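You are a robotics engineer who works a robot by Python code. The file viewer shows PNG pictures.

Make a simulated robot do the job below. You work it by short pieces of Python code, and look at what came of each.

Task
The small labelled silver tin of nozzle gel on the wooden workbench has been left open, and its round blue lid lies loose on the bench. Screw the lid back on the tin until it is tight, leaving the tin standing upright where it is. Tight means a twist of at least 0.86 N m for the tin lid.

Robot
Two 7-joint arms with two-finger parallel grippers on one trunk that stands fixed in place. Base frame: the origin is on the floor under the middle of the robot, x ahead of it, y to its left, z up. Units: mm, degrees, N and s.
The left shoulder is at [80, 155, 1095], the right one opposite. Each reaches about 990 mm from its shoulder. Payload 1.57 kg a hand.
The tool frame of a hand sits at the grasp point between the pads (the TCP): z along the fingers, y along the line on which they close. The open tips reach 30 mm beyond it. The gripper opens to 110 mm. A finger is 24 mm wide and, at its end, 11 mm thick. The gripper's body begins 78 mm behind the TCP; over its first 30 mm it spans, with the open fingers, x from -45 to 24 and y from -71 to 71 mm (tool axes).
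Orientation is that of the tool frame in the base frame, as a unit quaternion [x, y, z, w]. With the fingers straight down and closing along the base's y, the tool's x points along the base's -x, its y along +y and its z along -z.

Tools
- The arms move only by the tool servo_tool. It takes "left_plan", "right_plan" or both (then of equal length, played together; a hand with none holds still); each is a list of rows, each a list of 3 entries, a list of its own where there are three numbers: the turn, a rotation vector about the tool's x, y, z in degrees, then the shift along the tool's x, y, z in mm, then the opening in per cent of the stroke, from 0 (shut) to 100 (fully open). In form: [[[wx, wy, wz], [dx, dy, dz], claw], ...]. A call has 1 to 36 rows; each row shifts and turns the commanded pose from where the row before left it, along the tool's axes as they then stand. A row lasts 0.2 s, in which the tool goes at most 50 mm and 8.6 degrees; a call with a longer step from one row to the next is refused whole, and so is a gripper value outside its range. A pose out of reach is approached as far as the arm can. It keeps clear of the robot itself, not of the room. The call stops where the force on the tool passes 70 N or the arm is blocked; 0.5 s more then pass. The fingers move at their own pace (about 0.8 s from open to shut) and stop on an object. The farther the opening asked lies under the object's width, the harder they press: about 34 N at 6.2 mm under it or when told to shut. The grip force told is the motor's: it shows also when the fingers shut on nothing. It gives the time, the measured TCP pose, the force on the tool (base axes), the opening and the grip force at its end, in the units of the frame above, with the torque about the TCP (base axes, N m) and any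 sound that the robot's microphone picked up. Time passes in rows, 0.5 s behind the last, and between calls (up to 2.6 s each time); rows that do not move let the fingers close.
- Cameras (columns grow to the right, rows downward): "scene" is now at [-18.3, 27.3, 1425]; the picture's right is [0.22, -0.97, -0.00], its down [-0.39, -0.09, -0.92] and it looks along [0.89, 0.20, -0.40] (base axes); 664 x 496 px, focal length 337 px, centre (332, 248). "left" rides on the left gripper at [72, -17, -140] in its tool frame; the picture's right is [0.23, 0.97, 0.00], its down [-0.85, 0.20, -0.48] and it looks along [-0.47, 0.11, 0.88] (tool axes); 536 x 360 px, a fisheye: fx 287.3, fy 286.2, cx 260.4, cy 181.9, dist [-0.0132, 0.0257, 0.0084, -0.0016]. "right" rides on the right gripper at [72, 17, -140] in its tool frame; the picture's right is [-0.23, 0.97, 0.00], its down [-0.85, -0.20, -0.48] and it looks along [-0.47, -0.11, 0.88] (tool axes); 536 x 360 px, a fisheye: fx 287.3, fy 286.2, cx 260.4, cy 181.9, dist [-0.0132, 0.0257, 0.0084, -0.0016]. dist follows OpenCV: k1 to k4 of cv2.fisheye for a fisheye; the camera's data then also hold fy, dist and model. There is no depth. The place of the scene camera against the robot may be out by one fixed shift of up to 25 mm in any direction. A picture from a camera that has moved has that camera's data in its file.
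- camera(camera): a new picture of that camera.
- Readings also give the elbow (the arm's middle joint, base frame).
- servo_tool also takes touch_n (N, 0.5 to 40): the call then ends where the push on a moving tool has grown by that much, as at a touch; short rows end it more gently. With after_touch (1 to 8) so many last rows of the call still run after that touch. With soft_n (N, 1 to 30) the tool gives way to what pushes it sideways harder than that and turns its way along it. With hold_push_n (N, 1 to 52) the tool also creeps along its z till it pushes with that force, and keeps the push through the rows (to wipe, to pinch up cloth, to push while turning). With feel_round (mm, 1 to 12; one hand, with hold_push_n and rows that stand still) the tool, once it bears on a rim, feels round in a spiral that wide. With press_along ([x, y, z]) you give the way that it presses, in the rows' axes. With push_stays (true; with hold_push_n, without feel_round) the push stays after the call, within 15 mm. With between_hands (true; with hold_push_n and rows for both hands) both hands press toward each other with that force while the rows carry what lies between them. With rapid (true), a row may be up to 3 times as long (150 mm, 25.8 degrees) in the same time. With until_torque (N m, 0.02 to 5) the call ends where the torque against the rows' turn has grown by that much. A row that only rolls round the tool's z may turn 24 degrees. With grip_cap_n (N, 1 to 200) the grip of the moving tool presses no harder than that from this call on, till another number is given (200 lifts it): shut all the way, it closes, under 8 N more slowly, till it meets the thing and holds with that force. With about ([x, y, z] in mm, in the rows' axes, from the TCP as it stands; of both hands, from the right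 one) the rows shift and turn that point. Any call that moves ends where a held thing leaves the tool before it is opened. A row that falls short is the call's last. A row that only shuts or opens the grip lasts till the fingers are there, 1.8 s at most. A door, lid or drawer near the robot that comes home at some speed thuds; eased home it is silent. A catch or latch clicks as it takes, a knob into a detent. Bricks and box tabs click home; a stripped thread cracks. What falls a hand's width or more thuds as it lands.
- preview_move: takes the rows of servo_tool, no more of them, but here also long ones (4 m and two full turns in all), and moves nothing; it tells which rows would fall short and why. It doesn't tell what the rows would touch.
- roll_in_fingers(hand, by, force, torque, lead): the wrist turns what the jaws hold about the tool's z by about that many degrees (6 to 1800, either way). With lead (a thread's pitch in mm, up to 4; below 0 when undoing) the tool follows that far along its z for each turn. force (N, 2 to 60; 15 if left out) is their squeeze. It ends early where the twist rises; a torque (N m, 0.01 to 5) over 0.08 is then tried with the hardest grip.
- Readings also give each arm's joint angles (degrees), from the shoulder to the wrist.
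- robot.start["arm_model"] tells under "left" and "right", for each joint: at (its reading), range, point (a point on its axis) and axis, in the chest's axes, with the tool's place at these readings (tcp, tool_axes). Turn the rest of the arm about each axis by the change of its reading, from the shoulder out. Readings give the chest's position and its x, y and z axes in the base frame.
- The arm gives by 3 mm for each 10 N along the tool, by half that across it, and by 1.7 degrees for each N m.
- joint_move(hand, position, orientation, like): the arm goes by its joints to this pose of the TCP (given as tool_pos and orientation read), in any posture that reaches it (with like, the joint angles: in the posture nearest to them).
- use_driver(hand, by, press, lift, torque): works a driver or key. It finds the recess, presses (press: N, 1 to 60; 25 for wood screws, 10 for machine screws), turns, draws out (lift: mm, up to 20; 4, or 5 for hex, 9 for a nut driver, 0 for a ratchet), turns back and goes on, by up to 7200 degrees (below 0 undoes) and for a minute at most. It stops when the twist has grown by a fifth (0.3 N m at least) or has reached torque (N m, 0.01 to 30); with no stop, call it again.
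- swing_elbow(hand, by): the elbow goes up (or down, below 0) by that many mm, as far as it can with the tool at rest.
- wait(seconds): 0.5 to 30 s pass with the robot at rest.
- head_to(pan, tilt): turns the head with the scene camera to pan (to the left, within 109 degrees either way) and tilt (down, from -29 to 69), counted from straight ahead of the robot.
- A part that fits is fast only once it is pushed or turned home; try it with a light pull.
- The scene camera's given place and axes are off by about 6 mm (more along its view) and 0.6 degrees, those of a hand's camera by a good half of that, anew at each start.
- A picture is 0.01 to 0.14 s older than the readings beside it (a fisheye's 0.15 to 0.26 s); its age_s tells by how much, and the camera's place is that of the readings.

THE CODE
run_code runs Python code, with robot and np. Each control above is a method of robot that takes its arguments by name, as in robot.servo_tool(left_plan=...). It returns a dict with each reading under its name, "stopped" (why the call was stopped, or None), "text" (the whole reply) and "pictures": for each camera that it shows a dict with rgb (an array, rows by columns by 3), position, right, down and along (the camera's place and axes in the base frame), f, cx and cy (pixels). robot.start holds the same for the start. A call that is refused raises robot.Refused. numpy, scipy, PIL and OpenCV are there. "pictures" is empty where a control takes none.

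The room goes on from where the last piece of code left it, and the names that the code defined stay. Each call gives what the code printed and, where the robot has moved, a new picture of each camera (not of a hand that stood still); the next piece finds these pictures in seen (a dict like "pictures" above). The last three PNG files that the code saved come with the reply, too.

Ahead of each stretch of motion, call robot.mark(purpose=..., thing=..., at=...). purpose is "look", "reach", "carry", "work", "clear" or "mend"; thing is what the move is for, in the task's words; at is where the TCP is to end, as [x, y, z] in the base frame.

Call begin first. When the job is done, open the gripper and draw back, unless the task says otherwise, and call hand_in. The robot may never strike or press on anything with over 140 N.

Request:
begin()

```text
The code runs in /workdir/runs/start0.
time_s: 0.0
left_tool_pos: [440.0, 261.3, 1216.9]
left_orientation: [0.001, 1.0, 0.001, -0.002]
left_force: [0.8, -0.9, -0.7]
left_wrist_torque: [-0.01, 0.0, -0.03]
left_finger_gap: 109.9
left_grasp_force: 0.1
left_joint angles: [2.9, -4.1, -4.3, 102.9, -9.5, 80.1, -5.6]
left_elbow: [92.5, 218.3, 1480.8]
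right_tool_pos: [592.3, -156.6, 1161.2]
right_orientation: [0.0, 1.0, 0.001, 0.0]
right_force: [-0.2, 0.2, 0.4]
right_wrist_torque: [-0.02, 0.01, 0.0]
right_finger_gap: 109.9
right_grasp_force: 0.0
right_joint angles: [-6.0, 19.0, -0.8, 85.8, -9.1, 76.1, 7.5]
right_elbow: [241.8, -196.4, 1450.7]
chest position: [83.4, 0.7, 1095.2]
chest axes: [[1.0, -0.0002, -0.0027], [0.0002, 1.0, -0.0002], [0.0027, 0.0002, 1.0]]
head pan, tilt: [12.9, 23.3]
at 0 s; pictures: scene, right, left
```

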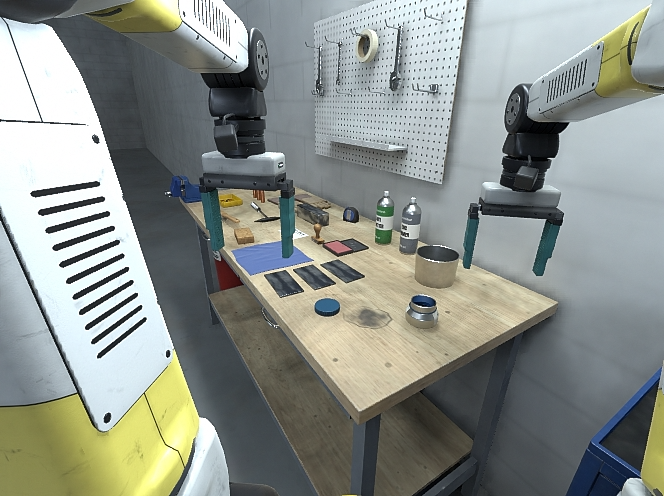

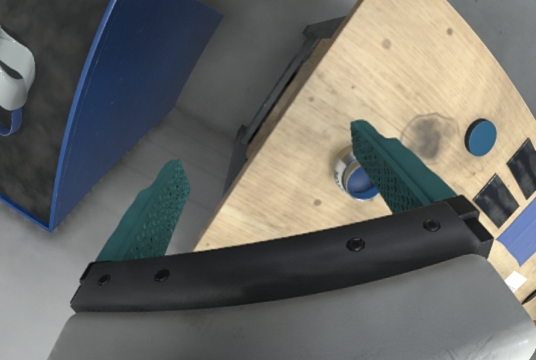

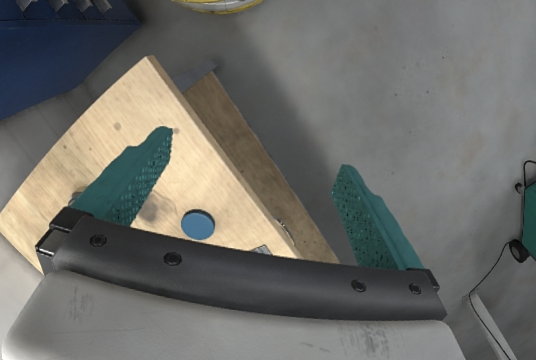

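```python
import cv2, json
from PIL import Image
S=robot.start
print({k:v for k,v in S.items() if k not in('pictures','text')})
for k,p in S['pictures'].items():
    print(k,{a:b for a,b in p.items() if a!='rgb'})
def crop(p,box,s,name):
    im=Image.fromarray(np.asarray(p['rgb']).astype(np.uint8)).crop(box)
    im=im.resize((im.width*s,im.height*s),Image.BICUBIC); im.save(name)
P=S['pictures']
crop(P['scene'],(295,270,455,350),7,'a.png')
crop(P['right'],(320,100,520,220),6,'b.png')
crop(P['left'],(50,170,250,270),6,'c.png')
```

```text
{'stopped': None, 'time_s': 0.0, 'left_tool_pos': [440.0, 261.3, 1216.9], 'left_orientation': [0.001, 1.0, 0.001, -0.002], 'left_force': [0.8, -0.9, -0.7], 'left_wrist_torque': [-0.01, 0.0, -0.03], 'left_finger_gap': 109.9, 'left_grasp_force': 0.1, 'left_joint angles': [2.9, -4.1, -4.3, 102.9, -9.5, 80.1, -5.6], 'left_elbow': [92.5, 218.3, 1480.8], 'right_tool_pos': [592.3, -156.6, 1161.2], 'right_orientation': [0.0, 1.0, 0.001, 0.0], 'right_force': [-0.2, 0.2, 0.4], 'right_wrist_torque': [-0.02, 0.01, 0.0], 'right_finger_gap': 109.9, 'right_grasp_force': 0.0, 'right_joint angles': [-6.0, 19.0, -0.8, 85.8, -9.1, 76.1, 7.5], 'right_elbow': [241.8, -196.4, 1450.7], 'chest position': [83.4, 0.7, 1095.2], 'chest axes': [[1.0, -0.0002, -0.0027], [0.0002, 1.0, -0.0002], [0.0027, 0.0002, 1.0]], 'head pan, tilt': [12.9, 23.3], 'arm_model': {'left': {'at': [2.88, -4.05, -4.28, 102.85, -9.52, 80.08, -5.62], 'range': [[-129.0, 129.0], [-84.0, 118.0], [-147.0, 147.0], [2.0, 147.0], [-164.0, 164.0], [-115.0, 115.0], [-172.0, 172.0]], 'point': [[-2.6, 130.9, -147.7], [-3.0, 154.8, 0.4], [-11.6, 173.0, 116.3], [6.5, 220.8, 388.8], [121.4, 238.5, 407.5], [353.4, 261.3, 367.8], [353.7, 261.3, 297.8]], 'axis': [[-0.0027, 0.1591, 0.9873], [-0.0499, 0.986,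 -0.159], [0.0732, -0.1552, -0.9852], [-0.124, 0.9787, -0.1634], [-0.9811, -0.0963, 0.168], [-0.0977, 0.9952, -0.0003], [-0.0044, -0.0001, 1.0]], 'slides': [False, False, False, False, False, False, False], 'tcp': [354.5, 261.3, 124.8], 'tool_axes': [[-1.0, 0.0003, -0.0044], [0.0003, 1.0, 0.0001], [0.0044, 0.0001, -1.0]]}, 'right': {'at': [-6.02, 18.96, -0.81, 85.84, -9.14, 76.12, 7.52], 'range': [[-129.0, 129.0], [-84.0, 118.0], [-147.0, 147.0], [2.0, 147.0], [-164.0, 164.0], [-115.0, 115.0], [-172.0, 172.0]], 'point': [[-2.6, -131.3, -147.8], [-3.0, -155.2, 0.3], [34.8, -169.0, 110.9], [159.1, -196.0, 357.2], [276.0, -186.7, 368.0], [503.9, -156.7, 312.2], [504.2, -156.7, 242.2]], 'axis': [[0.0027, 0.1595, -0.9872], [-0.1053, 0.9817, 0.1584], [0.3206, -0.1172, 0.9399], [-0.0919, 0.9838, 0.154], [0.9635, 0.1269, -0.2356], [-0.1307, 0.9914, -0.0004], [0.0043, 0.0002, -1.0]], 'slides': [False, False, False, False, False, False, False], 'tcp': [505.0, -156.7, 69.2], 'tool_axes': [[-1.0, 0.0002, -0.0043], [0.0002, 1.0, 0.0002], [0.0043, 0.0002, -1.0]]}}}
scene {'position': array([ -18.3,   27.3, 1425. ]), 'right': array([ 2.233e-01, -9.747e-01, -4.000e-04]), 'down': array([-0.3884, -0.0886, -0.9172]), 'along': array([ 0.894 ,  0.205 , -0.3983]), 'f': 337.1, 'cx': 332.0, 'cy': 248.0, 'age_s': 0.096}
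right {'position': array([ 520. , -140.2, 1301.3]), 'right': array([ 0.2272,  0.9738, -0.0011]), 'down': array([ 0.8557, -0.1991,  0.4777]), 'along': array([ 0.4649, -0.1094, -0.8785]), 'f': 287.3, 'cx': 260.4, 'cy': 181.9, 'fy': 286.2, 'dist': array([-0.0132,  0.0257,  0.0084, -0.0016]), 'model': 'fisheye', 'age_s': 0.177}
left {'position': array([ 368.7,  246.6, 1357.3]), 'right': array([-0.2266,  0.974 ,  0.0013]), 'down': array([0.8553, 0.1983, 0.4787]), 'along': array([ 0.4659,  0.1096, -0.878 ]), 'f': 287.3, 'cx': 260.4, 'cy': 181.9, 'fy': 286.2, 'dist': array([-0.0132,  0.0257,  0.0084, -0.0016]), 'model': 'fisheye', 'age_s': 0.178}
at 0 s; pictures: a.png, b.png, c.png
```

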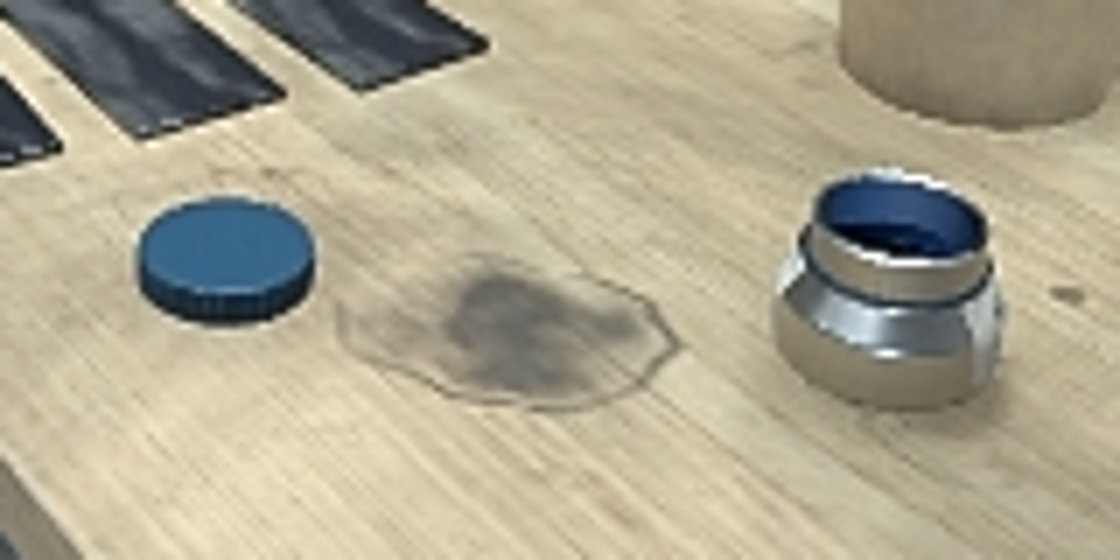

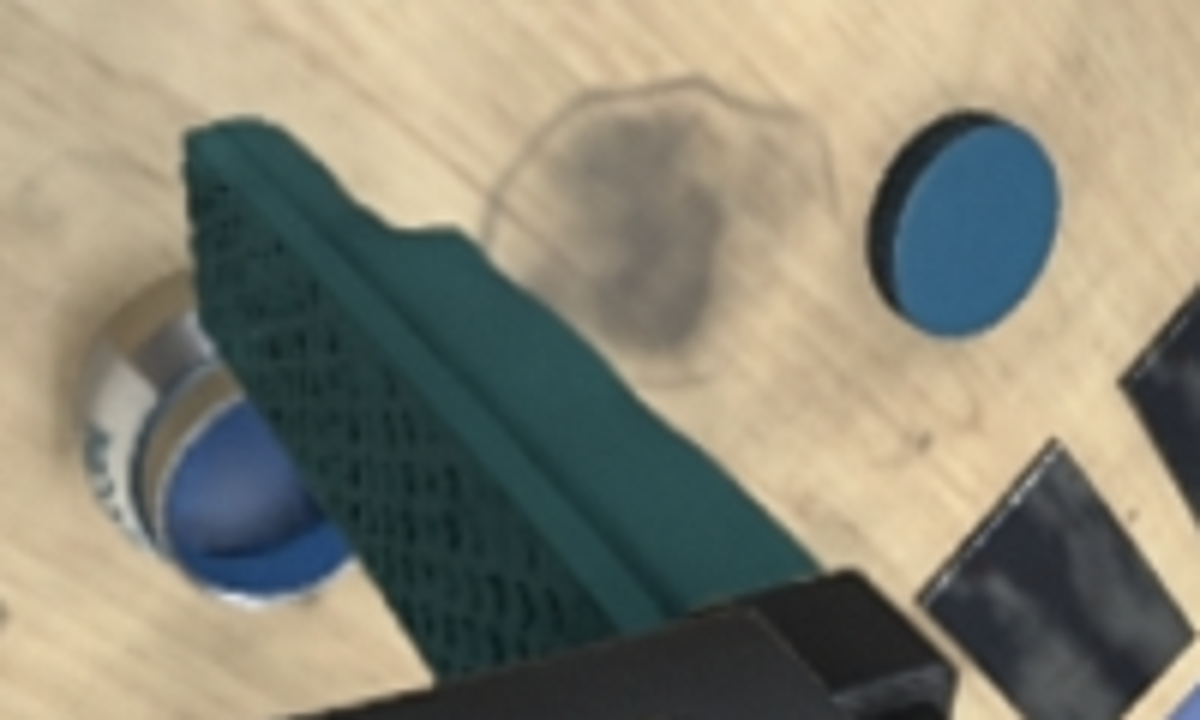

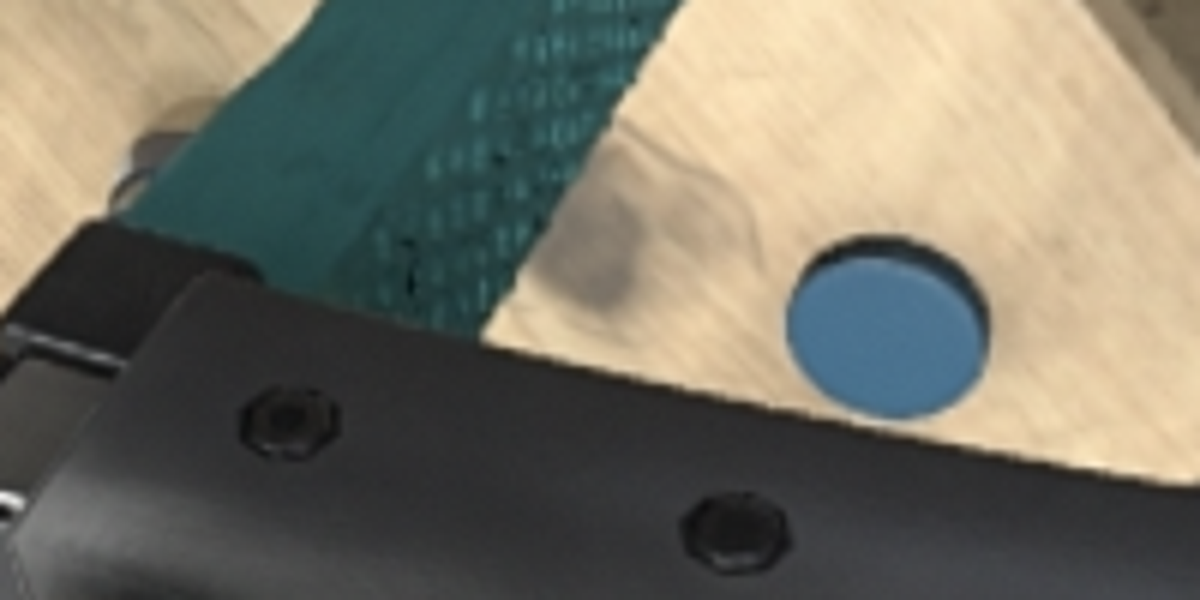

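```python
from scipy.spatial.transform import Rotation as Rot
from scipy.optimize import least_squares
def ray(p,u,v):
    if p.get('model')=='fisheye':
        K=np.array([[p['f'],0,p['cx']],[0,p['fy'],p['cy']],[0,0,1.]])
        xy=cv2.fisheye.undistortPoints(np.array([[[u,v]]],float),K,np.array(p['dist'],float))[0,0]
    else: xy=[(u-p['cx'])/p['f'],(v-p['cy'])/p['f']]
    d=np.array(p['right'])*xy[0]+np.array(p['down'])*xy[1]+np.array(p['along'])
    return np.array(p['position'],float),d/np.linalg.norm(d)
def proj(p,X):
    X=np.atleast_2d(X)-np.array(p['position'])
    c=np.stack([X@np.array(p['right']),X@np.array(p['down']),X@np.array(p['along'])],1)
    if p.get('model')=='fisheye':
        r=np.hypot(c[:,0],c[:,1]);th=np.arctan2(r,c[:,2]);k=p['dist']
        td=th*(1+k[0]*th**2+k[1]*th**4+k[2]*th**6+k[3]*th**8)
        return np.stack([p['cx']+p['f']*td*c[:,0]/r,p['cy']+p['fy']*td*c[:,1]/r],1)
    return np.stack([p['cx']+p['f']*c[:,0]/c[:,2],p['cy']+p['f']*c[:,1]/c[:,2]],1)
def tri(rs):
    A=np.zeros((3,3));b=np.zeros(3)
    for o,d in rs:
        M=np.eye(3)-np.outer(d,d);A+=M;b+=M@o
    X=np.linalg.solve(A,b)
    return X,[round(float(np.linalg.norm(np.cross(X-o,d))),1) for o,d in rs]
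def onz(p,u,v,z):
    o,d=ray(p,u,v);return o+d*(z-o[2])/d[2]
sc,L,R=P['scene'],P['left'],P['right']
r1=ray(sc,295+227/7-.5,270+246/7-.5); r2=ray(R,320+976/6-.5,100+230/6-.5); r3=ray(L,50+887/6-.5,170+336/6-.5)
print('lid',tri([r1,r2,r3]),tri([r2,r3]),tri([r1,r2]),tri([r1,r3]))
print('tin mouth',tri([ray(sc,295+900/7-.5,270+215/7-.5),ray(R,320+265/6-.5,100+498/6-.5)]))
print('corner',tri([ray(sc,359,412),ray(L,150,56)]))
print('knot',tri([ray(sc,361,364),ray(L,117,127),ray(R,386,44)]))
crop(sc,(280,220,580,440),4,'a.png')
crop(R,(180,0,536,260),3,'b.png')
crop(L,(0,30,300,260),4,'c.png')
```

```text
lid (array([721.64576339, 206.17988011, 925.18742234]), [6.4, 3.9, 3.2]) (array([722.44003433, 204.02725703, 921.37678271]), [0.7, 0.7]) (array([726.0270636 , 209.53620549, 922.37199152]), [4.7, 4.7]) (array([704.97173555, 206.29302617, 941.35456852]), [0.5, 0.5])
tin mouth (array([733.38843921, -37.64325756, 967.24074477]), [5.1, 5.1])
corner (array([424.77040487,  79.24060588, 906.75873095]), [0.7, 0.7])
knot (array([550.17901871,  54.27683476, 910.20391017]), [38.9, 20.7, 22.2])
at 0 s; pictures: a.png, b.png, c.png
```

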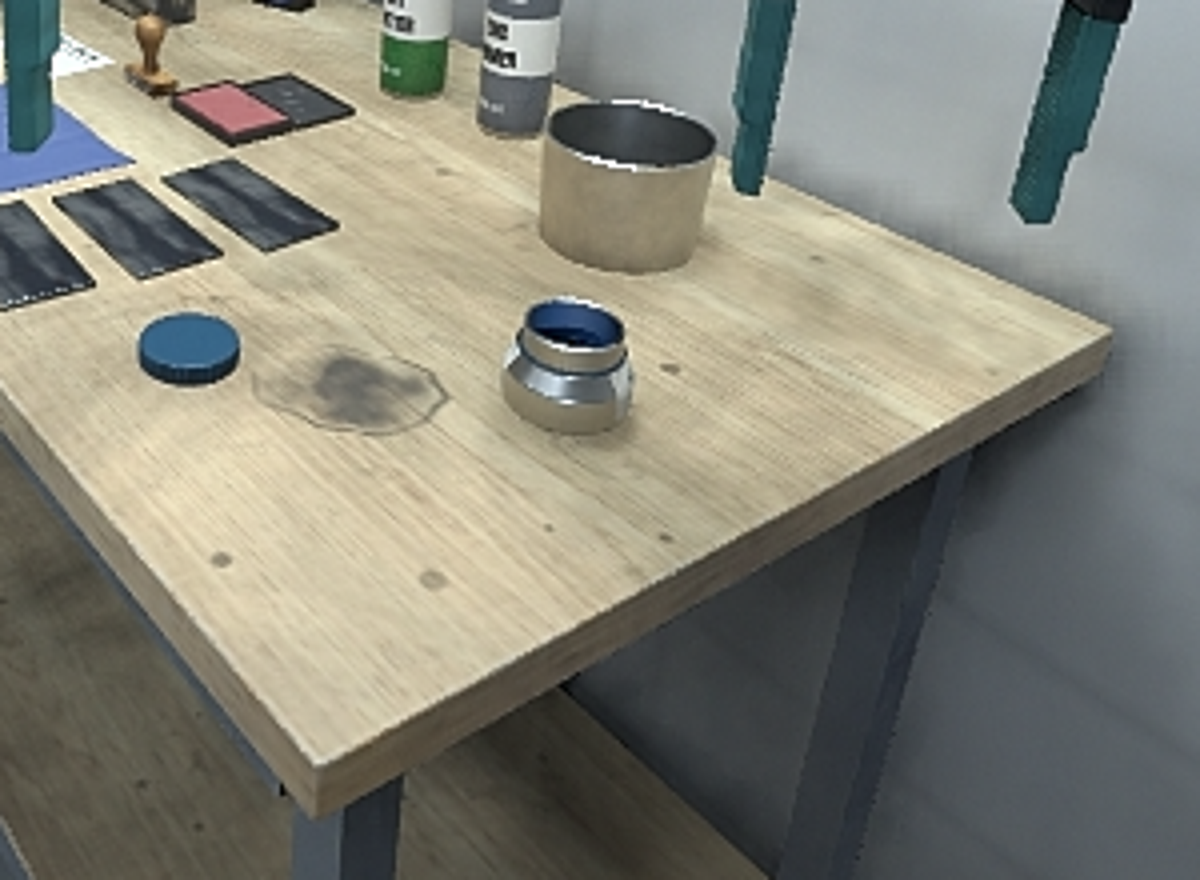

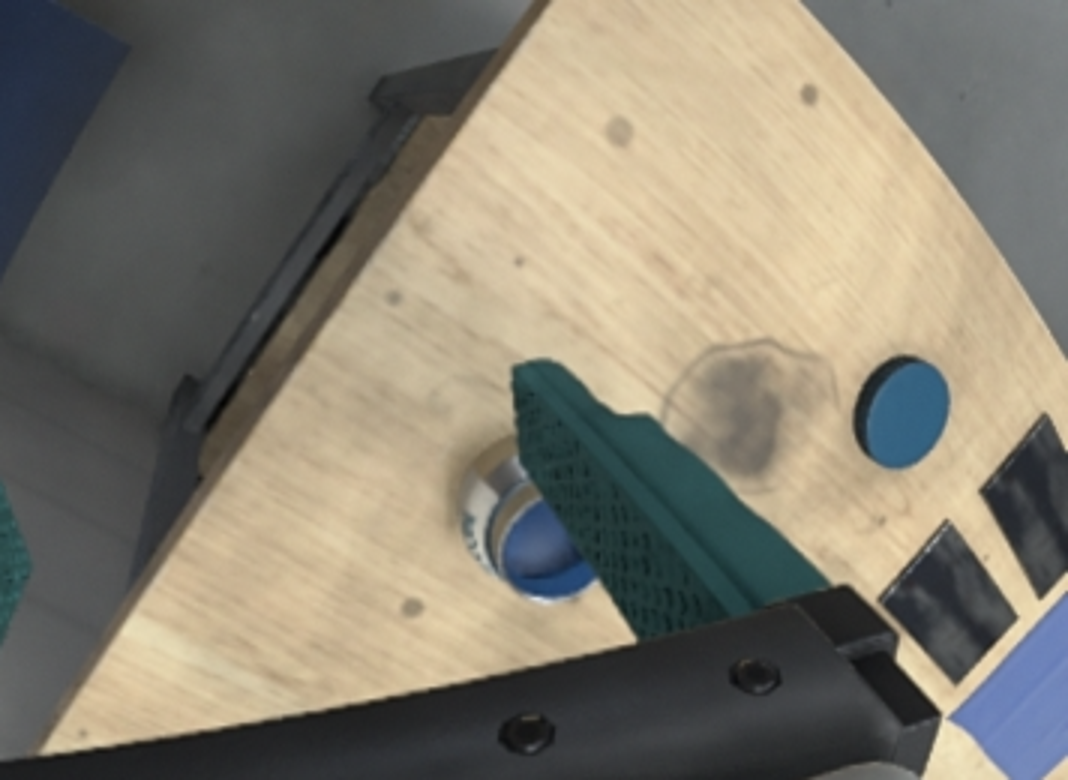

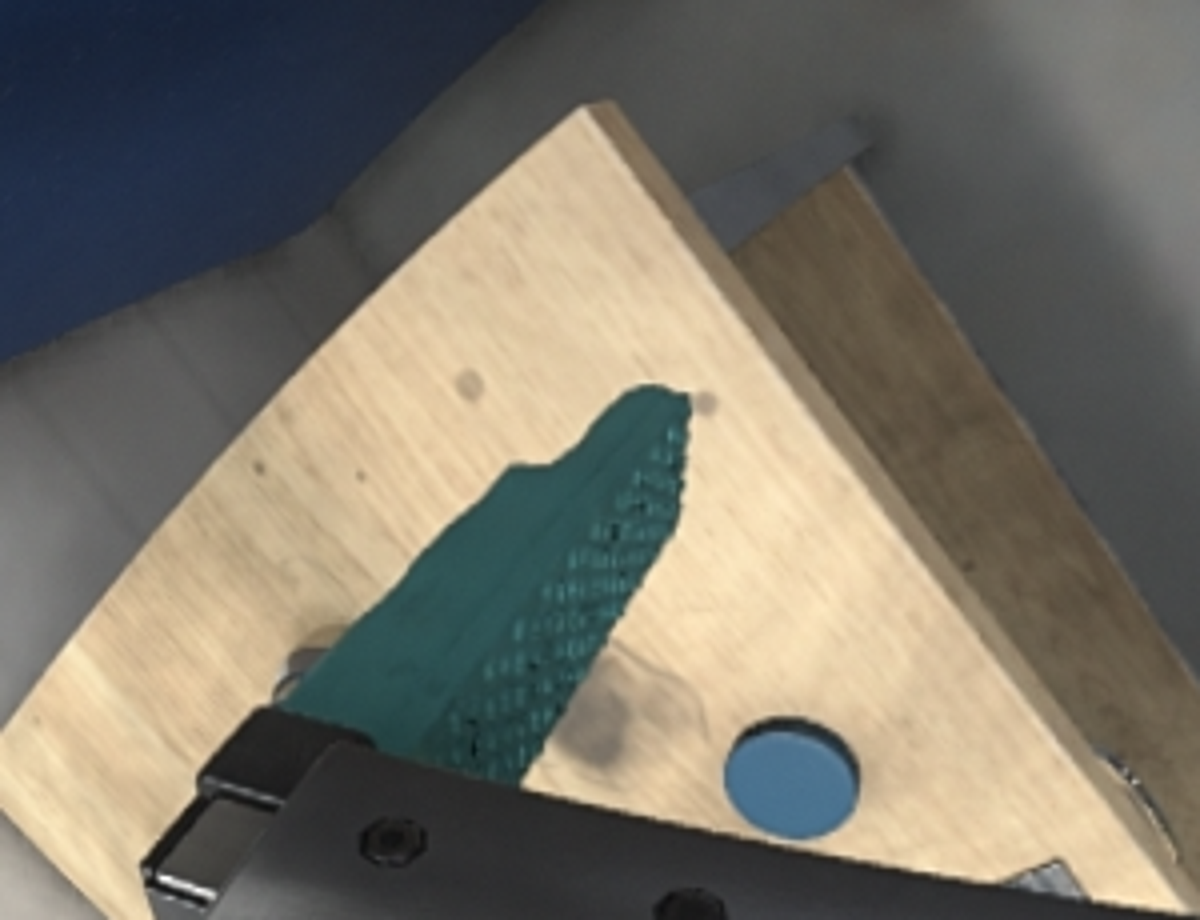

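```python
s4=lambda x,y:(280+x/4-.5,220+y/4-.5); r3_=lambda x,y:(180+x/3-.5,y/3-.5); l4=lambda x,y:(x/4-.5,30+y/4-.5)
s7=lambda x,y:(295+x/7-.5,270+y/7-.5); r6=lambda x,y:(320+x/6-.5,100+y/6-.5); l6=lambda x,y:(50+x/6-.5,170+y/6-.5)
obs=[dict(scene=s4(432,579),right=r3_(620,131),left=l4(469,385)),
dict(scene=s4(221,559),right=r3_(809,94),left=l4(704,403)),
dict(scene=s4(549,527),right=r3_(519,261),left=l4(361,476)),
dict(scene=s4(666,538),right=r3_(394,297),left=l4(259,468)),
dict(scene=s4(670,368),right=r3_(412,607)),
dict(scene=s4(993,372),right=r3_(83,733),left=l4(36,720)),
dict(scene=s4(319,768),left=l4(585,106)),
dict(scene=s7(487,45),right=r6(918,603)),dict(scene=s7(360,92),right=r6(1055,440)),dict(scene=s7(287,95),right=r6(1120,382)),dict(scene=s7(140,140),right=r3_(1045,413))]
def adj(p,e):
    q=dict(p);Rm=Rot.from_rotvec(np.radians(e[3:6])).as_matrix()
    q['position']=np.array(p['position'])+e[:3]
    for k in('right','down','along'):q[k]=Rm@np.array(p[k])
    return q
names=['scene','right','left']
def res(x):
    C={n:adj(P[n],x[6*i:6*i+6]) for i,n in enumerate(names)}
    r=list(x[:3]/14)+list(x[3:6]/.5)+list(x[6:9]/2.5)+list(x[9:12]/.3)+list(x[12:15]/2.5)+list(x[15:18]/.3)
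    for j,o in enumerate(obs):
        X=[x[19+2*j],x[20+2*j],x[18]]
        for n,uv in o.items(): r+=list((proj(C[n],X)[0]-uv)/.4)
    return np.array(r)
x0=np.r_[np.zeros(18),907,np.concatenate([onz(sc,*o['scene'],907)[:2] for o in obs])]
f=least_squares(res,x0);np.set_printoptions(precision=2,suppress=True,linewidth=150)
print(f.x[:18].reshape(3,6),f.x[18],np.sqrt(np.linalg.inv(f.jac.T@f.jac)[18,18]));print(f.x[19:].reshape(-1,2));print(f.fun[18:]*.4)
C={n:adj(P[n],f.x[6*i:6*i+6]) for i,n in enumerate(names)};ZB=f.x[18]
lid,e=tri([ray(C['scene'],*s7(227,246)),ray(C['right'],*r6(976,230)),ray(C['left'],*l6(887,336))]);print(lid,e)
tin,e=tri([ray(C['scene'],*s7(900,215)),ray(C['right'],*r6(265,498))]);print(tin,e)
for uv in [(787,325),(987,340),(895,419),(875,256)]: print(np.linalg.norm(onz(C['left'],*l6(*uv),lid[2])-lid))
for uv in [(138,250),(316,250),(227,198),(227,295)]: print(np.linalg.norm(onz(C['scene'],*s7(*uv),lid[2])-lid))
for uv in [(812,210),(990,228),(890,170),(910,263)]: print('tin',np.linalg.norm(onz(C['scene'],*s7(*uv),tin[2])-tin))
print('pot',onz(C['scene'],*s4(620,272),ZB),onz(C['scene'],*s4(540,228),ZB),onz(C['scene'],*s4(698,240),ZB))
print('far corner',onz(C['scene'],*s4(1112,330),ZB))
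```

```text
[[ 28.68 -56.33 164.38  -1.27  10.86   5.12]
 [  5.17   7.7   -9.69  -2.46   3.36  -2.07]
 [ -6.08  -5.91   4.45   0.16   1.56  -0.79]] 897.6339284960862 4.582973201356682
[[ 537.94   18.89]
 [ 527.24  132.64]
 [ 591.97  -42.22]
 [ 597.83 -105.49]
 [ 758.87 -121.55]
 [ 804.69 -325.72]
 [ 403.12   60.07]
 [ 832.93  162.05]
 [ 787.22  210.39]
 [ 774.02  237.93]
 [ 731.62  290.47]]
[ 1.05 -1.46 -0.15 -1.52  0.34  1.01  7.37 -4.04  3.52 -4.2   0.56  0.65  0.03 -0.09 -0.   -0.25 -0.12  0.3  -2.69  1.27 -1.34  0.84  0.09  0.22
  5.03 -0.19  2.87 -0.74  2.24  2.17  2.38  1.37  0.26 -1.25 -1.   -2.28 -1.19 -1.63 -3.78  1.8  -2.15  1.13 -4.1   1.32 -2.65  1.02 -3.28  1.96
 -1.95  1.24 -2.71  1.14 -1.89  0.9 ]
[718.94 207.82 878.35] [28.6, 11.8, 19.5]
[723.29 -47.63 943.54] [10.2, 10.2]
55.91229837293532
18.874549457644267
51.08626244869187
31.723890875561704
66.83880033965414
13.31331294507352
37.90173778707852
44.4453517999023
tin 41.82754572792244
tin 27.22922974440324
tin 36.40975090442191
tin 18.130177279198627
pot [849.19 -67.71 897.63] [886.3   -3.16 897.63] [ 904.83 -123.48  897.63]
far corner [ 880.59 -407.26  897.63]
at 0 s; pictures: none, as the robot has not moved
```

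```python
for o in obs:
    print({n:onz(P[n],*uv,907)[:2].round(0).tolist() for n,uv in o.items()},tri([ray(P[n],*uv) for n,uv in o.items()]))
print(f.status,f.nfev,f.cost)
```

```text
{'scene': [559.0, 37.0], 'right': [553.0, 32.0], 'left': [554.0, 29.0]} (array([552.48,  33.28, 911.98]), [4.1, 2.9, 1.5])
{'scene': [549.0, 151.0], 'right': [542.0, 144.0], 'left': [543.0, 141.0]} (array([541.28, 144.35, 912.05]), [5.6, 3.5, 2.6])
{'scene': [615.0, -24.0], 'right': [608.0, -28.0], 'left': [610.0, -30.0]} (array([607.95, -26.45, 911.79]), [3.2, 2.7, 0.6])
{'scene': [621.0, -88.0], 'right': [615.0, -90.0], 'left': [617.0, -93.0]} (array([614.56, -89.01, 911.56]), [2.4, 2.1, 0.5])
{'scene': [795.0, -103.0], 'right': [786.0, -107.0]} (array([ 784.56, -104.74,  912.13]), [3.1, 3.1])
{'scene': [838.0, -314.0], 'right': [833.0, -314.0], 'left': [836.0, -318.0]} (array([ 829.35, -310.66,  912.41]), [0.5, 1.0, 0.7])
{'scene': [426.0, 78.0], 'left': [425.0, 73.0]} (array([423.47,  76.42, 912.21]), [2.0, 2.0])
{'scene': [946.0, 142.0], 'right': [866.0, 216.0]} (array([ 777.15,  124.04, 1002.29]), [4.7, 4.7])
{'scene': [890.0, 191.0], 'right': [814.0, 268.0]} (array([741.23, 166.72, 997.31]), [5.7, 5.7])
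{'scene': [880.0, 222.0], 'right': [798.0, 295.0]} (array([731.41, 191.53, 996.34]), [3.8, 3.8])
{'scene': [827.0, 275.0], 'right': [750.0, 351.0]} (array([697.04, 238.77, 991.54]), [4.6, 4.6])
2 7 1361.1259763838425
at 0 s; pictures: none, as the robot has not moved
```

```python
obs=obs[:7]+[dict(scene=s7(287,95),right=r6(918,603)),dict(scene=s7(140,140),right=r6(1055,440)),dict(scene=s7(62,148),right=r6(1120,382))]
x0=np.r_[np.zeros(18),910,np.concatenate([onz(sc,*o['scene'],910)[:2] for o in obs])]
f=least_squares(res,x0)
print(f.x[:18].reshape(3,6),f.x[18],np.sqrt(np.linalg.inv(f.jac.T@f.jac)[18,18]));print(f.x[19:].reshape(-1,2));print(f.fun[18:]*.4)
C={n:adj(P[n],f.x[6*i:6*i+6]) for i,n in enumerate(names)};ZB=f.x[18]
lid,e=tri([ray(C['scene'],*s7(227,246)),ray(C['right'],*r6(976,230)),ray(C['left'],*l6(887,336))]);print(lid,e)
tin,e=tri([ray(C['scene'],*s7(900,215)),ray(C['right'],*r6(265,498))]);print(tin,e)
for uv in [(787,325),(987,340),(895,419),(875,256)]: print(np.linalg.norm(onz(C['left'],*l6(*uv),lid[2])-lid))
for uv in [(138,250),(316,250),(227,198),(227,295)]: print(np.linalg.norm(onz(C['scene'],*s7(*uv),lid[2])-lid))
for uv in [(812,210),(990,228),(890,170),(910,263)]: print('tin',np.linalg.norm(onz(C['scene'],*s7(*uv),tin[2])-tin))
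print('pot',onz(C['scene'],*s4(620,272),ZB),onz(C['scene'],*s4(540,228),ZB),onz(C['scene'],*s4(698,240),ZB))
print('far corner',onz(C['scene'],*s4(1112,330),ZB))
# average several still scene pictures
ims=[np.asarray(robot.camera(camera='scene')['pictures']['scene']['rgb']).astype(float) for _ in range(6)]
scav=dict(C['scene']);scav['rgb']=np.mean(ims,0)
def circ(c,r,z,n=120):
    t=np.linspace(0,2*np.pi,n);return np.stack([c[0]+r*np.cos(t),c[1]+r*np.sin(t),np.full(n,z)],1)
def over(p,box,s,name,curves=()):
    im=Image.fromarray(np.asarray(p['rgb']).astype(np.uint8)).crop(box)
    im=np.array(im.resize((im.width*s,im.height*s),Image.BICUBIC))
    for i,cv in enumerate(curves):
        for u,v in proj(p,cv):
            cv2.circle(im,(int((u+.5-box[0])*s),int((v+.5-box[1])*s)),1,[(255,0,0),(0,255,0),(255,255,0),(255,0,255),(0,255,255)][i%5],-1)
    Image.fromarray(im).save(name)
over(scav,(395,285,450,335),18,'a.png')
over(scav,(305,290,350,325),22,'b.png',[circ(lid,33,lid[2]),circ(lid,33,ZB)])
```

```text
[[ 5.71 -1.2  -9.13 -0.55  0.1  -0.02]
 [ 0.38  0.02 -0.5  -0.19  0.09 -0.05]
 [-0.56  0.02  0.79  0.08  0.19  0.  ]] 906.735887160436 4.5168533351577755
[[ 552.54   30.5 ]
 [ 541.37  141.6 ]
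 [ 608.2   -29.34]
 [ 614.82  -91.97]
 [ 785.76 -108.4 ]
 [ 832.15 -315.27]
 [ 422.99   72.1 ]
 [ 863.69  211.88]
 [ 812.36  263.52]
 [ 796.78  292.09]]
[ 0.21  0.2  -0.07  0.    0.32  0.13  0.34  0.2   0.04 -0.13  0.21  0.24  0.04  0.17  0.08  0.04 -0.06  0.03 -0.02 -0.06 -0.02  0.06  0.05 -0.13
  0.35  0.05  0.24  0.01 -0.15 -0.18 -0.11 -0.01 -0.04 -0.1  -0.44 -0.33 -0.46 -0.25 -0.22 -0.07 -0.2  -0.03 -0.15 -0.14 -0.17 -0.05  0.08  0.2
  0.13  0.08]
[723.13 204.02 918.71] [1.0, 0.5, 1.4]
[734.09 -40.54 961.94] [2.2, 2.2]
33.0840845412814
33.77999001484371
33.75478966396388
33.32762800637354
33.49082344096766
33.8128744394396
35.76663467293987
30.43689085571289
tin 32.25195172681892
tin 29.159821509802036
tin 33.26769074010913
tin 28.16590114774821
pot [907.74 -81.33 906.74] [963.87 -22.85 906.74] [ 973.28 -143.12  906.74]
far corner [ 906.83 -411.72  906.74]
at 0 s; pictures: a.png, b.png
```

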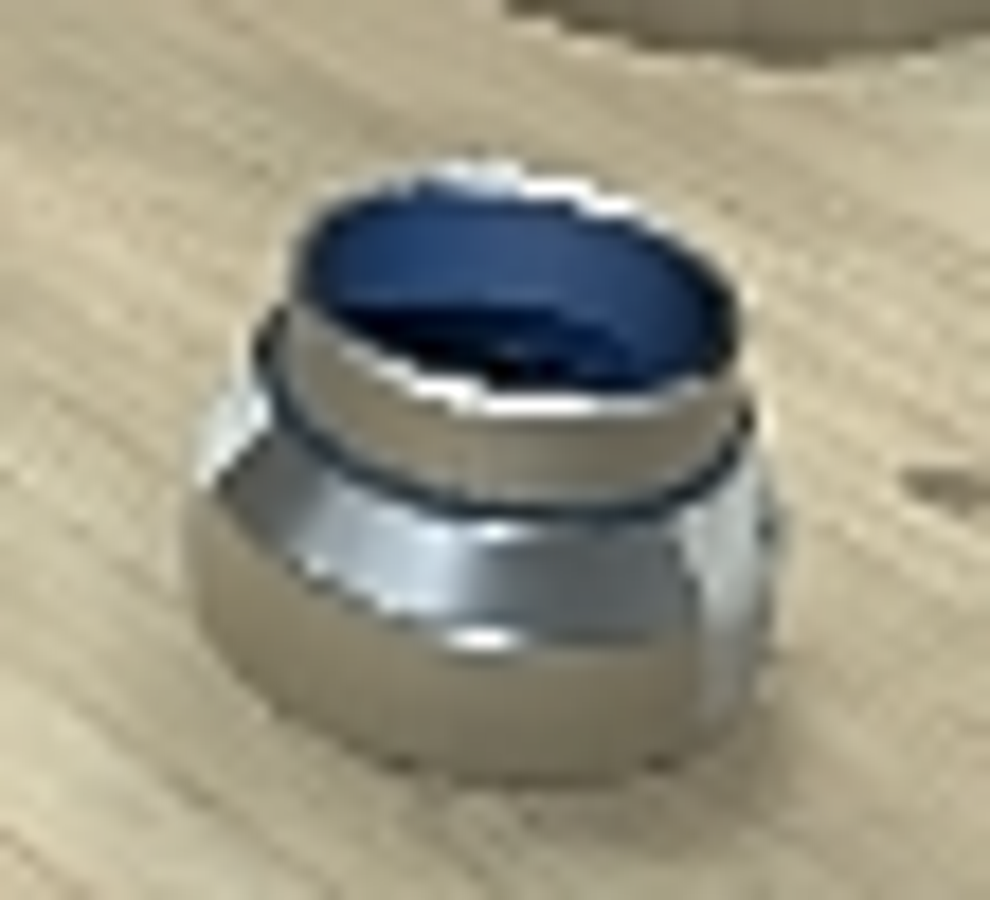

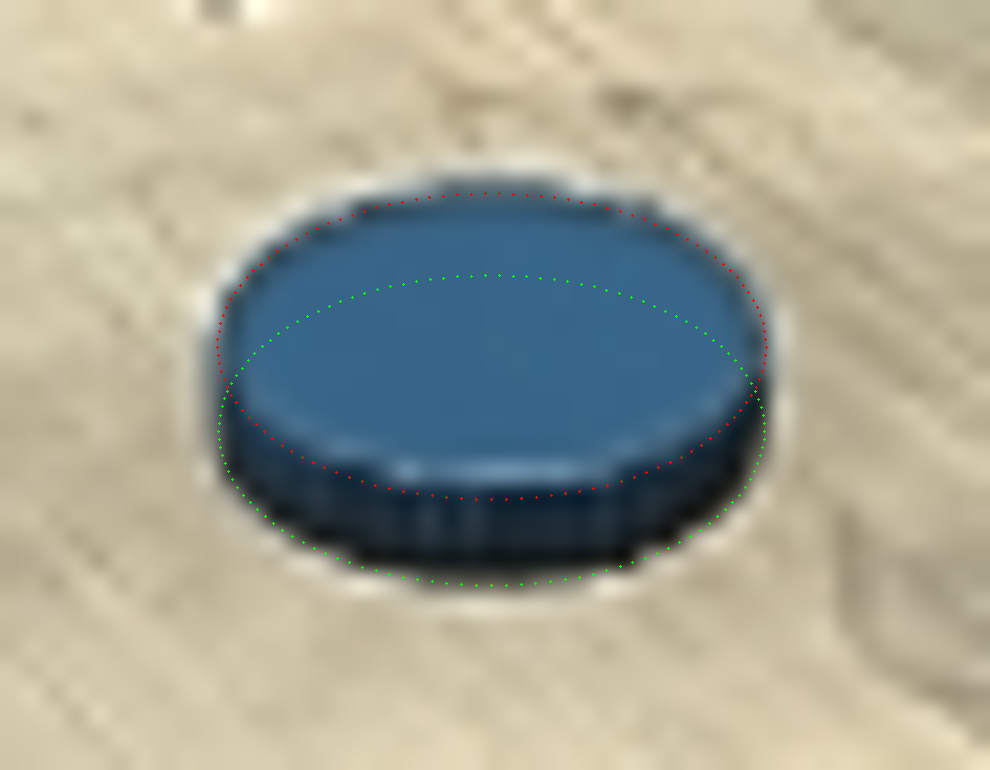

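```python
t=onz(C['scene'],395+515/18-.5,285+295/18-.5,962)
print(t)
cs=[circ(t,30,962),circ(t,33,947),circ(t,39,928),circ(t,39,ZB)]
over(scav,(395,285,450,335),18,'a.png',cs)
over(C['right'],(325,135,395,210),14,'b.png',cs)
over(C['left'],(55,175,115,225),14,'c.png',cs)
```

```text
[733.23 -38.92 962.  ]
at 0 s; pictures: a.png, b.png, c.png
```

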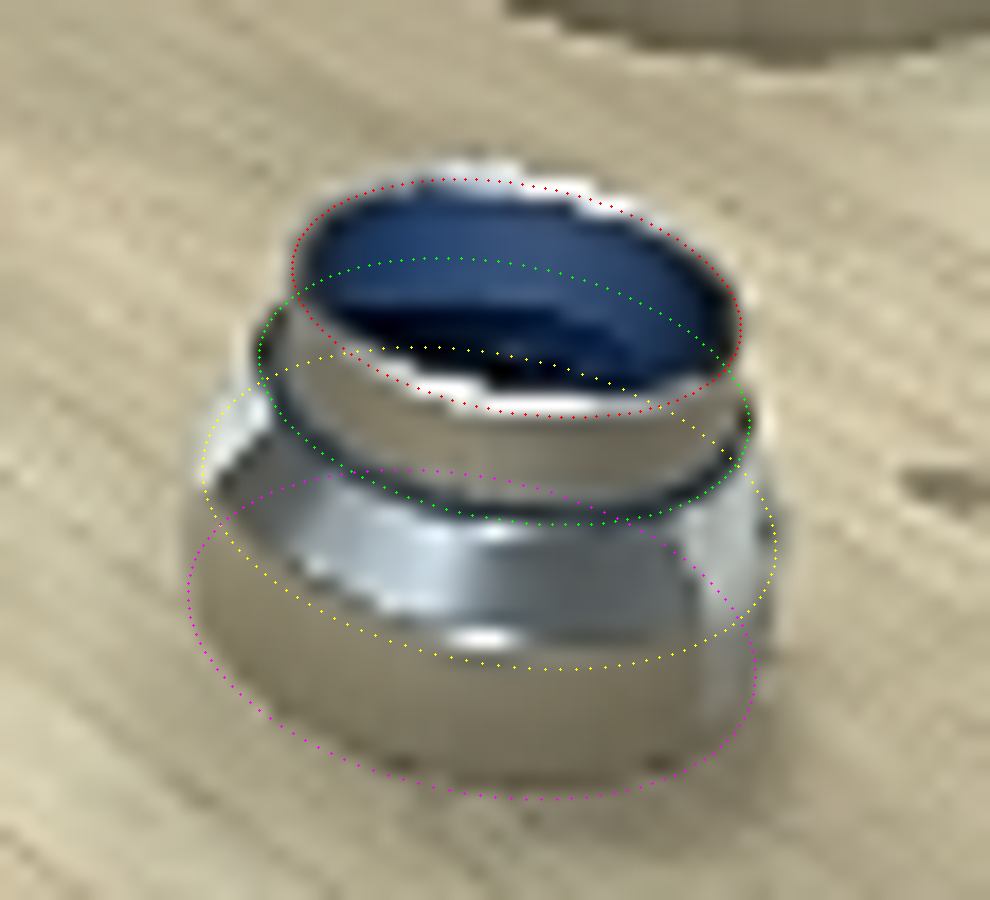

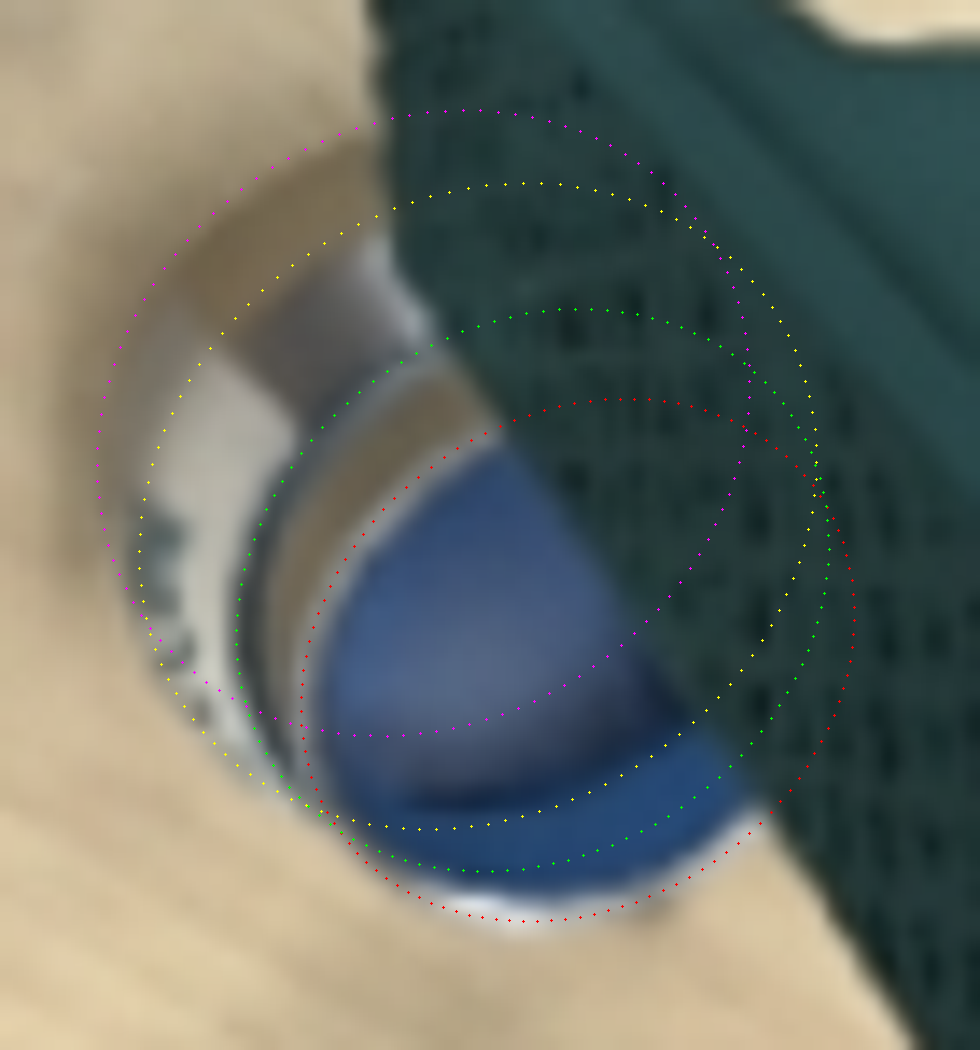

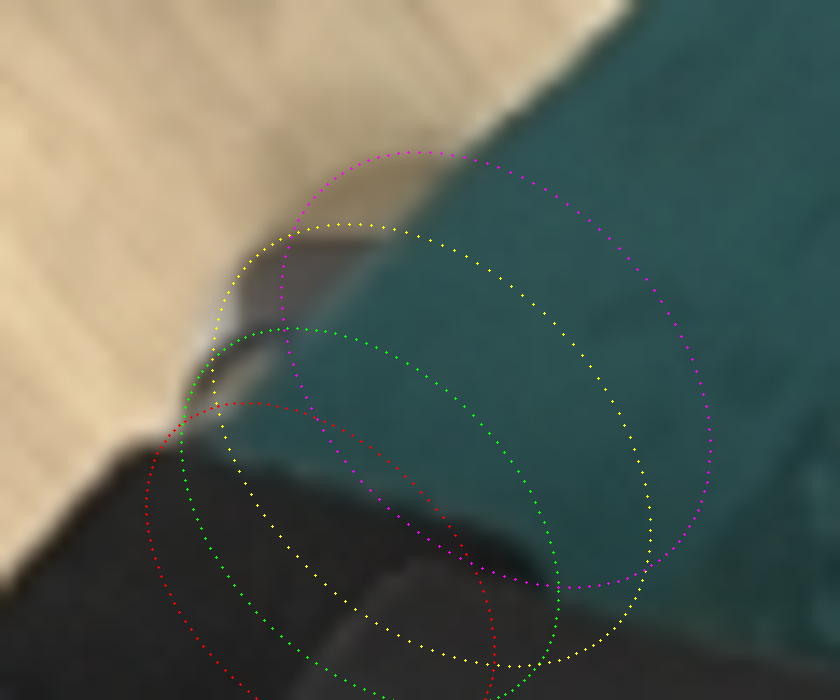

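```python
from scipy.spatial.transform import Slerp
AM=S['arm_model'];CP=np.array(S['chest position']);CA=np.array(S['chest axes']).T
def fk(h,q,full=False):
    m=AM[h];Rr=np.eye(3);tt=np.zeros(3);pts=[]
    for i in range(7):
        a=np.array(m['axis'][i]);p=np.array(m['point'][i]);pts.append(CP+CA@(Rr@p+tt))
        Ri=Rot.from_rotvec(a/np.linalg.norm(a)*np.radians(q[i]-m['at'][i])).as_matrix()
        tt=tt+Rr@(p-Ri@p);Rr=Rr@Ri
    pos=CP+CA@(Rr@np.array(m['tcp'])+tt);Ro=Rot.from_matrix(CA@Rr@np.array(m['tool_axes']).T)
    return (pos,Ro,pts) if full else (pos,Ro)
def ik(h,q,p,Ro):
    q=np.array(q,float)
    def er(q):
        a,b=fk(h,q);return np.r_[(p-a)/5,np.degrees((Ro*b.inv()).as_rotvec())]
    for _ in range(12):
        e=er(q);J=np.stack([(e-er(q+np.eye(7)[i]*.01))/.01 for i in range(7)],1)
        q+=J.T@np.linalg.solve(J@J.T+1e-4*np.eye(6),e)
    return q
def pose(r,h): return np.array(r[h+'_tool_pos'],float),Rot.from_quat(r[h+'_orientation'])
def down(yaw): return Rot.from_euler('z',yaw,degrees=True)*Rot.from_quat([0,1,0,0])
def side(az,tl):
    a,t=np.radians([az,tl]);z=np.array([np.cos(t)*np.cos(a),np.cos(t)*np.sin(a),-np.sin(t)]);x=np.array([np.sin(t)*np.cos(a),np.sin(t)*np.sin(a),np.cos(t)])
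    return Rot.from_matrix(np.stack([x,np.cross(z,x),z],1))
def rows(p0,R0,way):
    out=[]
    for p,Ro,c in way:
        out.append([np.degrees((R0.inv()*Ro).as_rotvec()).tolist(),R0.inv().apply(np.array(p)-p0).tolist(),float(c)]);p0,R0=np.array(p),Ro
    return out
def ease(n,a=.25):
    t=(np.arange(n)+.5)/n;v=np.minimum(1,np.minimum(t,1-t)/a);return np.cumsum(v)/v.sum()
def bez(pts,s):
    pts=[np.array(p,float) for p in pts]
    while len(pts)>1: pts=[a*(1-s)+b*s for a,b in zip(pts,pts[1:])]
    return pts[0]
def path(pts,R0,R1,n,c0,c1=None):
    c1=c0 if c1 is None else c1
    sl=Slerp([0,1],Rot.concatenate([R0,R1]))
    return [(bez(pts,s),sl(min(s,1)),c1) for s in ease(n)]
print(fk('left',S['left_joint angles'])[0],fk('right',S['right_joint angles'])[0])
print('cart',tri([ray(C['scene'],662,372),ray(C['right'],55,230)]), onz(C['scene'],590,445,900),onz(C['right'],55,230,900),onz(C['right'],110,0,900))
tin=np.array([733.3,-39.3,962])
pl,Rl=pose(S,'left');pr,Rr=pose(S,'right')
RS=side(45,18);zr=RS.apply([0,0,1])
gr=np.array([tin[0],tin[1],ZB+19])-17*zr
ah=np.array([1,1,0])/2**.5
prer=gr-ah*75+[0,0,35]
wr=path([pr,[600,-150,1040],prer],Rr,RS,26,100)
q=S['right_joint angles']
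for p,Ro,c in wr+[(gr,RS,0)]:
    q=ik('right',q,p,Ro);pts=fk('right',q,True)[2];print(q.round(0),p.round(0),pts[3].round(0),pts[5].round(0))
YAW=135
wl=path([pl,[700,210,1150],[lid[0],lid[1],1010]],Rl,down(YAW),26,100,82)
q=S['left_joint angles']
for p,Ro,c in wl[::5]+[(np.r_[lid[:2],940],down(YAW),0),(np.r_[tin[:2],990],down(YAW),0)]:
    q=ik('left',q,p,Ro);pts=fk('left',q,True)[2];print(q.round(0),p.round(0),pts[3].round(0),pts[5].round(0))
print(robot.preview_move(left_plan=rows(pl,Rl,wl),right_plan=rows(pr,Rr,wr))['text'])
```

```text
[ 437.81  262.08 1218.96] [ 588.87 -155.97 1162.94]
cart (array([ 719.9 , -588.83,  902.73]), [42.0, 42.0]) [ 451.06 -307.67  900.  ] [ 747.56 -660.26  900.  ] [ 394.41 -333.19  900.  ]
[-6. 20. -1. 85. -9. 76.  7.] [ 592. -157. 1160.] [ 248. -195. 1450.] [ 593. -158. 1403.]
[-5. 20. -1. 85. -8. 76.  8.] [ 593. -156. 1157.] [ 250. -196. 1449.] [ 595. -162. 1400.]
[-5. 20. -1. 85. -6. 76.  9.] [ 593. -156. 1153.] [ 253. -198. 1447.] [ 598. -169. 1395.]
[-4. 21. -1. 85. -3. 76. 10.] [ 594. -156. 1146.] [ 257. -201. 1445.] [ 601. -178. 1388.]
[-2. 22. -2. 85. -0. 75. 12.] [ 594. -155. 1138.] [ 261. -204. 1442.] [ 605. -191. 1378.]
[-1. 23. -2. 86.  4. 75. 14.] [ 596. -154. 1128.] [ 267. -209. 1438.] [ 609. -206. 1365.]
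[ 1. 24. -2. 87.  9. 74. 16.] [ 598. -153. 1116.] [ 272. -215. 1434.] [ 612. -223. 1348.]
[ 3. 25. -2. 88. 13. 73. 18.] [ 600. -151. 1105.] [ 278. -221. 1430.] [ 613. -239. 1331.]
[ 5. 25. -3. 89. 18. 71. 20.] [ 602. -149. 1094.] [ 282. -228. 1426.] [ 612. -255. 1312.]
[ 7. 26. -2. 90. 23. 70. 22.] [ 605. -147. 1083.] [ 287. -235. 1422.] [ 610. -270. 1293.]
[ 9. 27. -2. 92. 28. 68. 23.] [ 608. -145. 1072.] [ 290. -241. 1417.] [ 606. -283. 1273.]
[11. 28. -2. 94. 33. 66. 24.] [ 612. -143. 1062.] [ 294. -248. 1413.] [ 601. -294. 1252.]
[12. 29. -2. 96. 39. 64. 25.] [ 615. -140. 1052.] [ 297. -255. 1409.] [ 595. -303. 1231.]
[14. 30. -1. 99. 44. 62. 25.] [ 619. -137. 1042.] [ 301. -262. 1404.] [ 587. -311. 1209.]
[ 16.  31.  -0. 101.  50.  60.  25.] [ 624. -134. 1032.] [ 304. -268. 1400.] [ 578. -315. 1188.]
[ 18.  31.   1. 103.  56.  58.  25.] [ 628. -131. 1023.] [ 307. -275. 1395.] [ 569. -318. 1166.]
[ 19.  32.   2. 106.  62.  56.  24.] [ 634. -128. 1014.] [ 310. -282. 1389.] [ 559. -318. 1145.]
[ 21.  34.   3. 108.  69.  54.  23.] [ 639. -124. 1005.] [ 314. -288. 1383.] [ 549. -315. 1125.]
[ 22.  35.   5. 111.  77.  52.  21.] [ 645. -120.  996.] [ 318. -294. 1377.] [ 539. -310. 1105.]
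[ 23.  36.   7. 113.  85.  51.  19.] [ 651. -116.  988.] [ 323. -300. 1370.] [ 529. -302. 1087.]
[ 24.  37.   8. 115.  92.  50.  17.] [ 656. -112.  981.] [ 328. -304. 1363.] [ 521. -293. 1072.]
[ 24.  39.   9. 117.  98.  50.  15.] [ 660. -109.  976.] [ 332. -306. 1358.] [ 515. -285. 1060.]
[ 25.  39.  10. 118. 103.  50.  13.] [ 664. -107.  971.] [ 336. -307. 1353.] [ 511. -278. 1052.]
[ 24.  40.  10. 119. 107.  50.  12.] [ 667. -105.  968.] [ 339. -308. 1350.] [ 508. -272. 1046.]
[ 24.  40.  11. 119. 109.  50.  12.] [ 668. -104.  967.] [ 341. -308. 1348.] [ 506. -268. 1042.]
[ 24.  41.  11. 119. 110.  50.  12.] [ 669. -104.  966.] [ 342. -308. 1348.] [ 505. -267. 1041.]
[ 18.  49.  12. 110. 116.  46.   9.] [722. -51. 931.] [ 389. -284. 1304.] [ 558. -214. 1006.]
[  3.  -3.  -4. 103. -10.  80.  -5.] [ 442.  261. 1216.] [  96.  222. 1484.] [ 443.  260. 1459.]
[ 3.  6. -3. 95. -9. 78. 16.] [ 509.  248. 1196.] [ 163.  222. 1475.] [ 510.  247. 1439.]
[-0. 22. -4. 81. -8. 77. 52.] [ 609.  228. 1152.] [ 263.  213. 1440.] [ 610.  228. 1395.]
[-4. 35. -9. 70. -4. 75. 85.] [ 679.  214. 1098.] [ 334.  194. 1395.] [ 679.  214. 1341.]
[ -6.  43. -15.  66.   2.  71. 116.] [ 716.  206. 1037.] [ 376.  174. 1355.] [ 716.  206. 1280.]
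[ -7.  46. -18.  66.   4.  69. 128.] [ 723.  204. 1010.] [ 387.  167. 1343.] [ 723.  204. 1253.]
[ -6.  50. -17.  70.   5.  61. 128.] [723. 204. 940.] [ 404.  167. 1321.] [ 723.  204. 1183.]
[-25.  57. -17.  54.   6.  73. 149.] [733. -39. 990.] [ 401.   47. 1298.] [ 733.  -39. 1233.]
every row is in reach
at 0 s; pictures: scene
```

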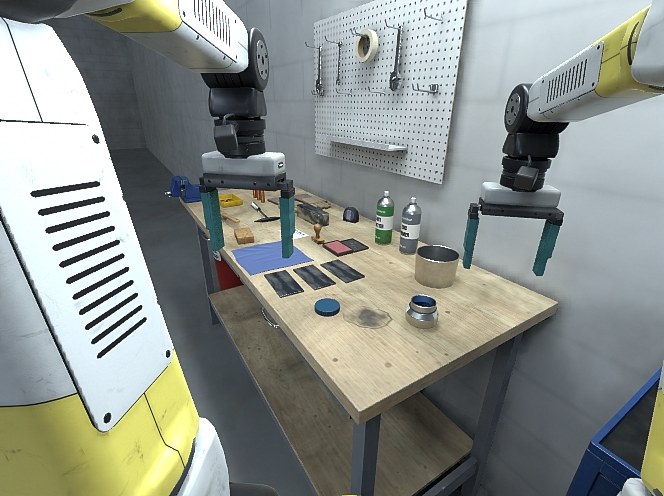

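```python
prer=gr-ah*62+[0,0,40]
wr=path([pr,[615,-145,1050],prer],Rr,RS,24,100)
wl=path([pl,[710,208,1150],[lid[0],lid[1],990]],Rl,down(YAW),24,100,82)
print(np.max([np.linalg.norm(r[0]) for r in rows(pr,Rr,wr)]),np.max([np.linalg.norm(r[0]) for r in rows(pl,Rl,wl)]))
robot.mark(purpose='reach',thing='round blue lid (left hand) and silver tin (right hand)',at=[float(lid[0]),float(lid[1]),990.])
r=robot.servo_tool(left_plan=rows(pl,Rl,wl),right_plan=rows(pr,Rr,wr));print(r['text'])
```

```text
7.9924794339873175 7.506372769344154
time_s: 5.7
left_tool_pos: [724.4, 203.8, 991.4]
left_orientation: [0.924, -0.383, 0.001, -0.001]
left_force: [0.0, -0.2, -0.5]
left_wrist_torque: [0.01, 0.02, 0.03]
left_finger_gap: 90.0
left_grasp_force: 0.1
left_joint angles: [-9.9, 46.8, -22.8, 68.0, 7.9, 66.4, 125.8]
left_elbow: [387.4, 155.2, 1339.7]
right_tool_pos: [675.9, -94.0, 969.8]
right_orientation: [0.747, 0.311, 0.542, -0.226]
right_force: [0.6, -0.2, 0.9]
right_wrist_torque: [0.01, -0.01, 0.0]
right_finger_gap: 109.9
right_grasp_force: 0.0
right_joint angles: [23.3, 39.9, 10.9, 119.0, 110.8, 49.8, 11.8]
right_elbow: [342.1, -302.5, 1350.3]
left joints allow a turn about the tool's z of: [330.0, -70.0]
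right joints allow a turn about the tool's z of: [240.0, -190.0]
chest position: [84.0, -0.6, 1094.3]
chest axes: [[1.0, 0.0, -0.0038], [0.0, 1.0, 0.0003], [0.0038, -0.0003, 1.0]]
head pan, tilt: [12.9, 23.3]
at 6 s; pictures: scene, right, left
```

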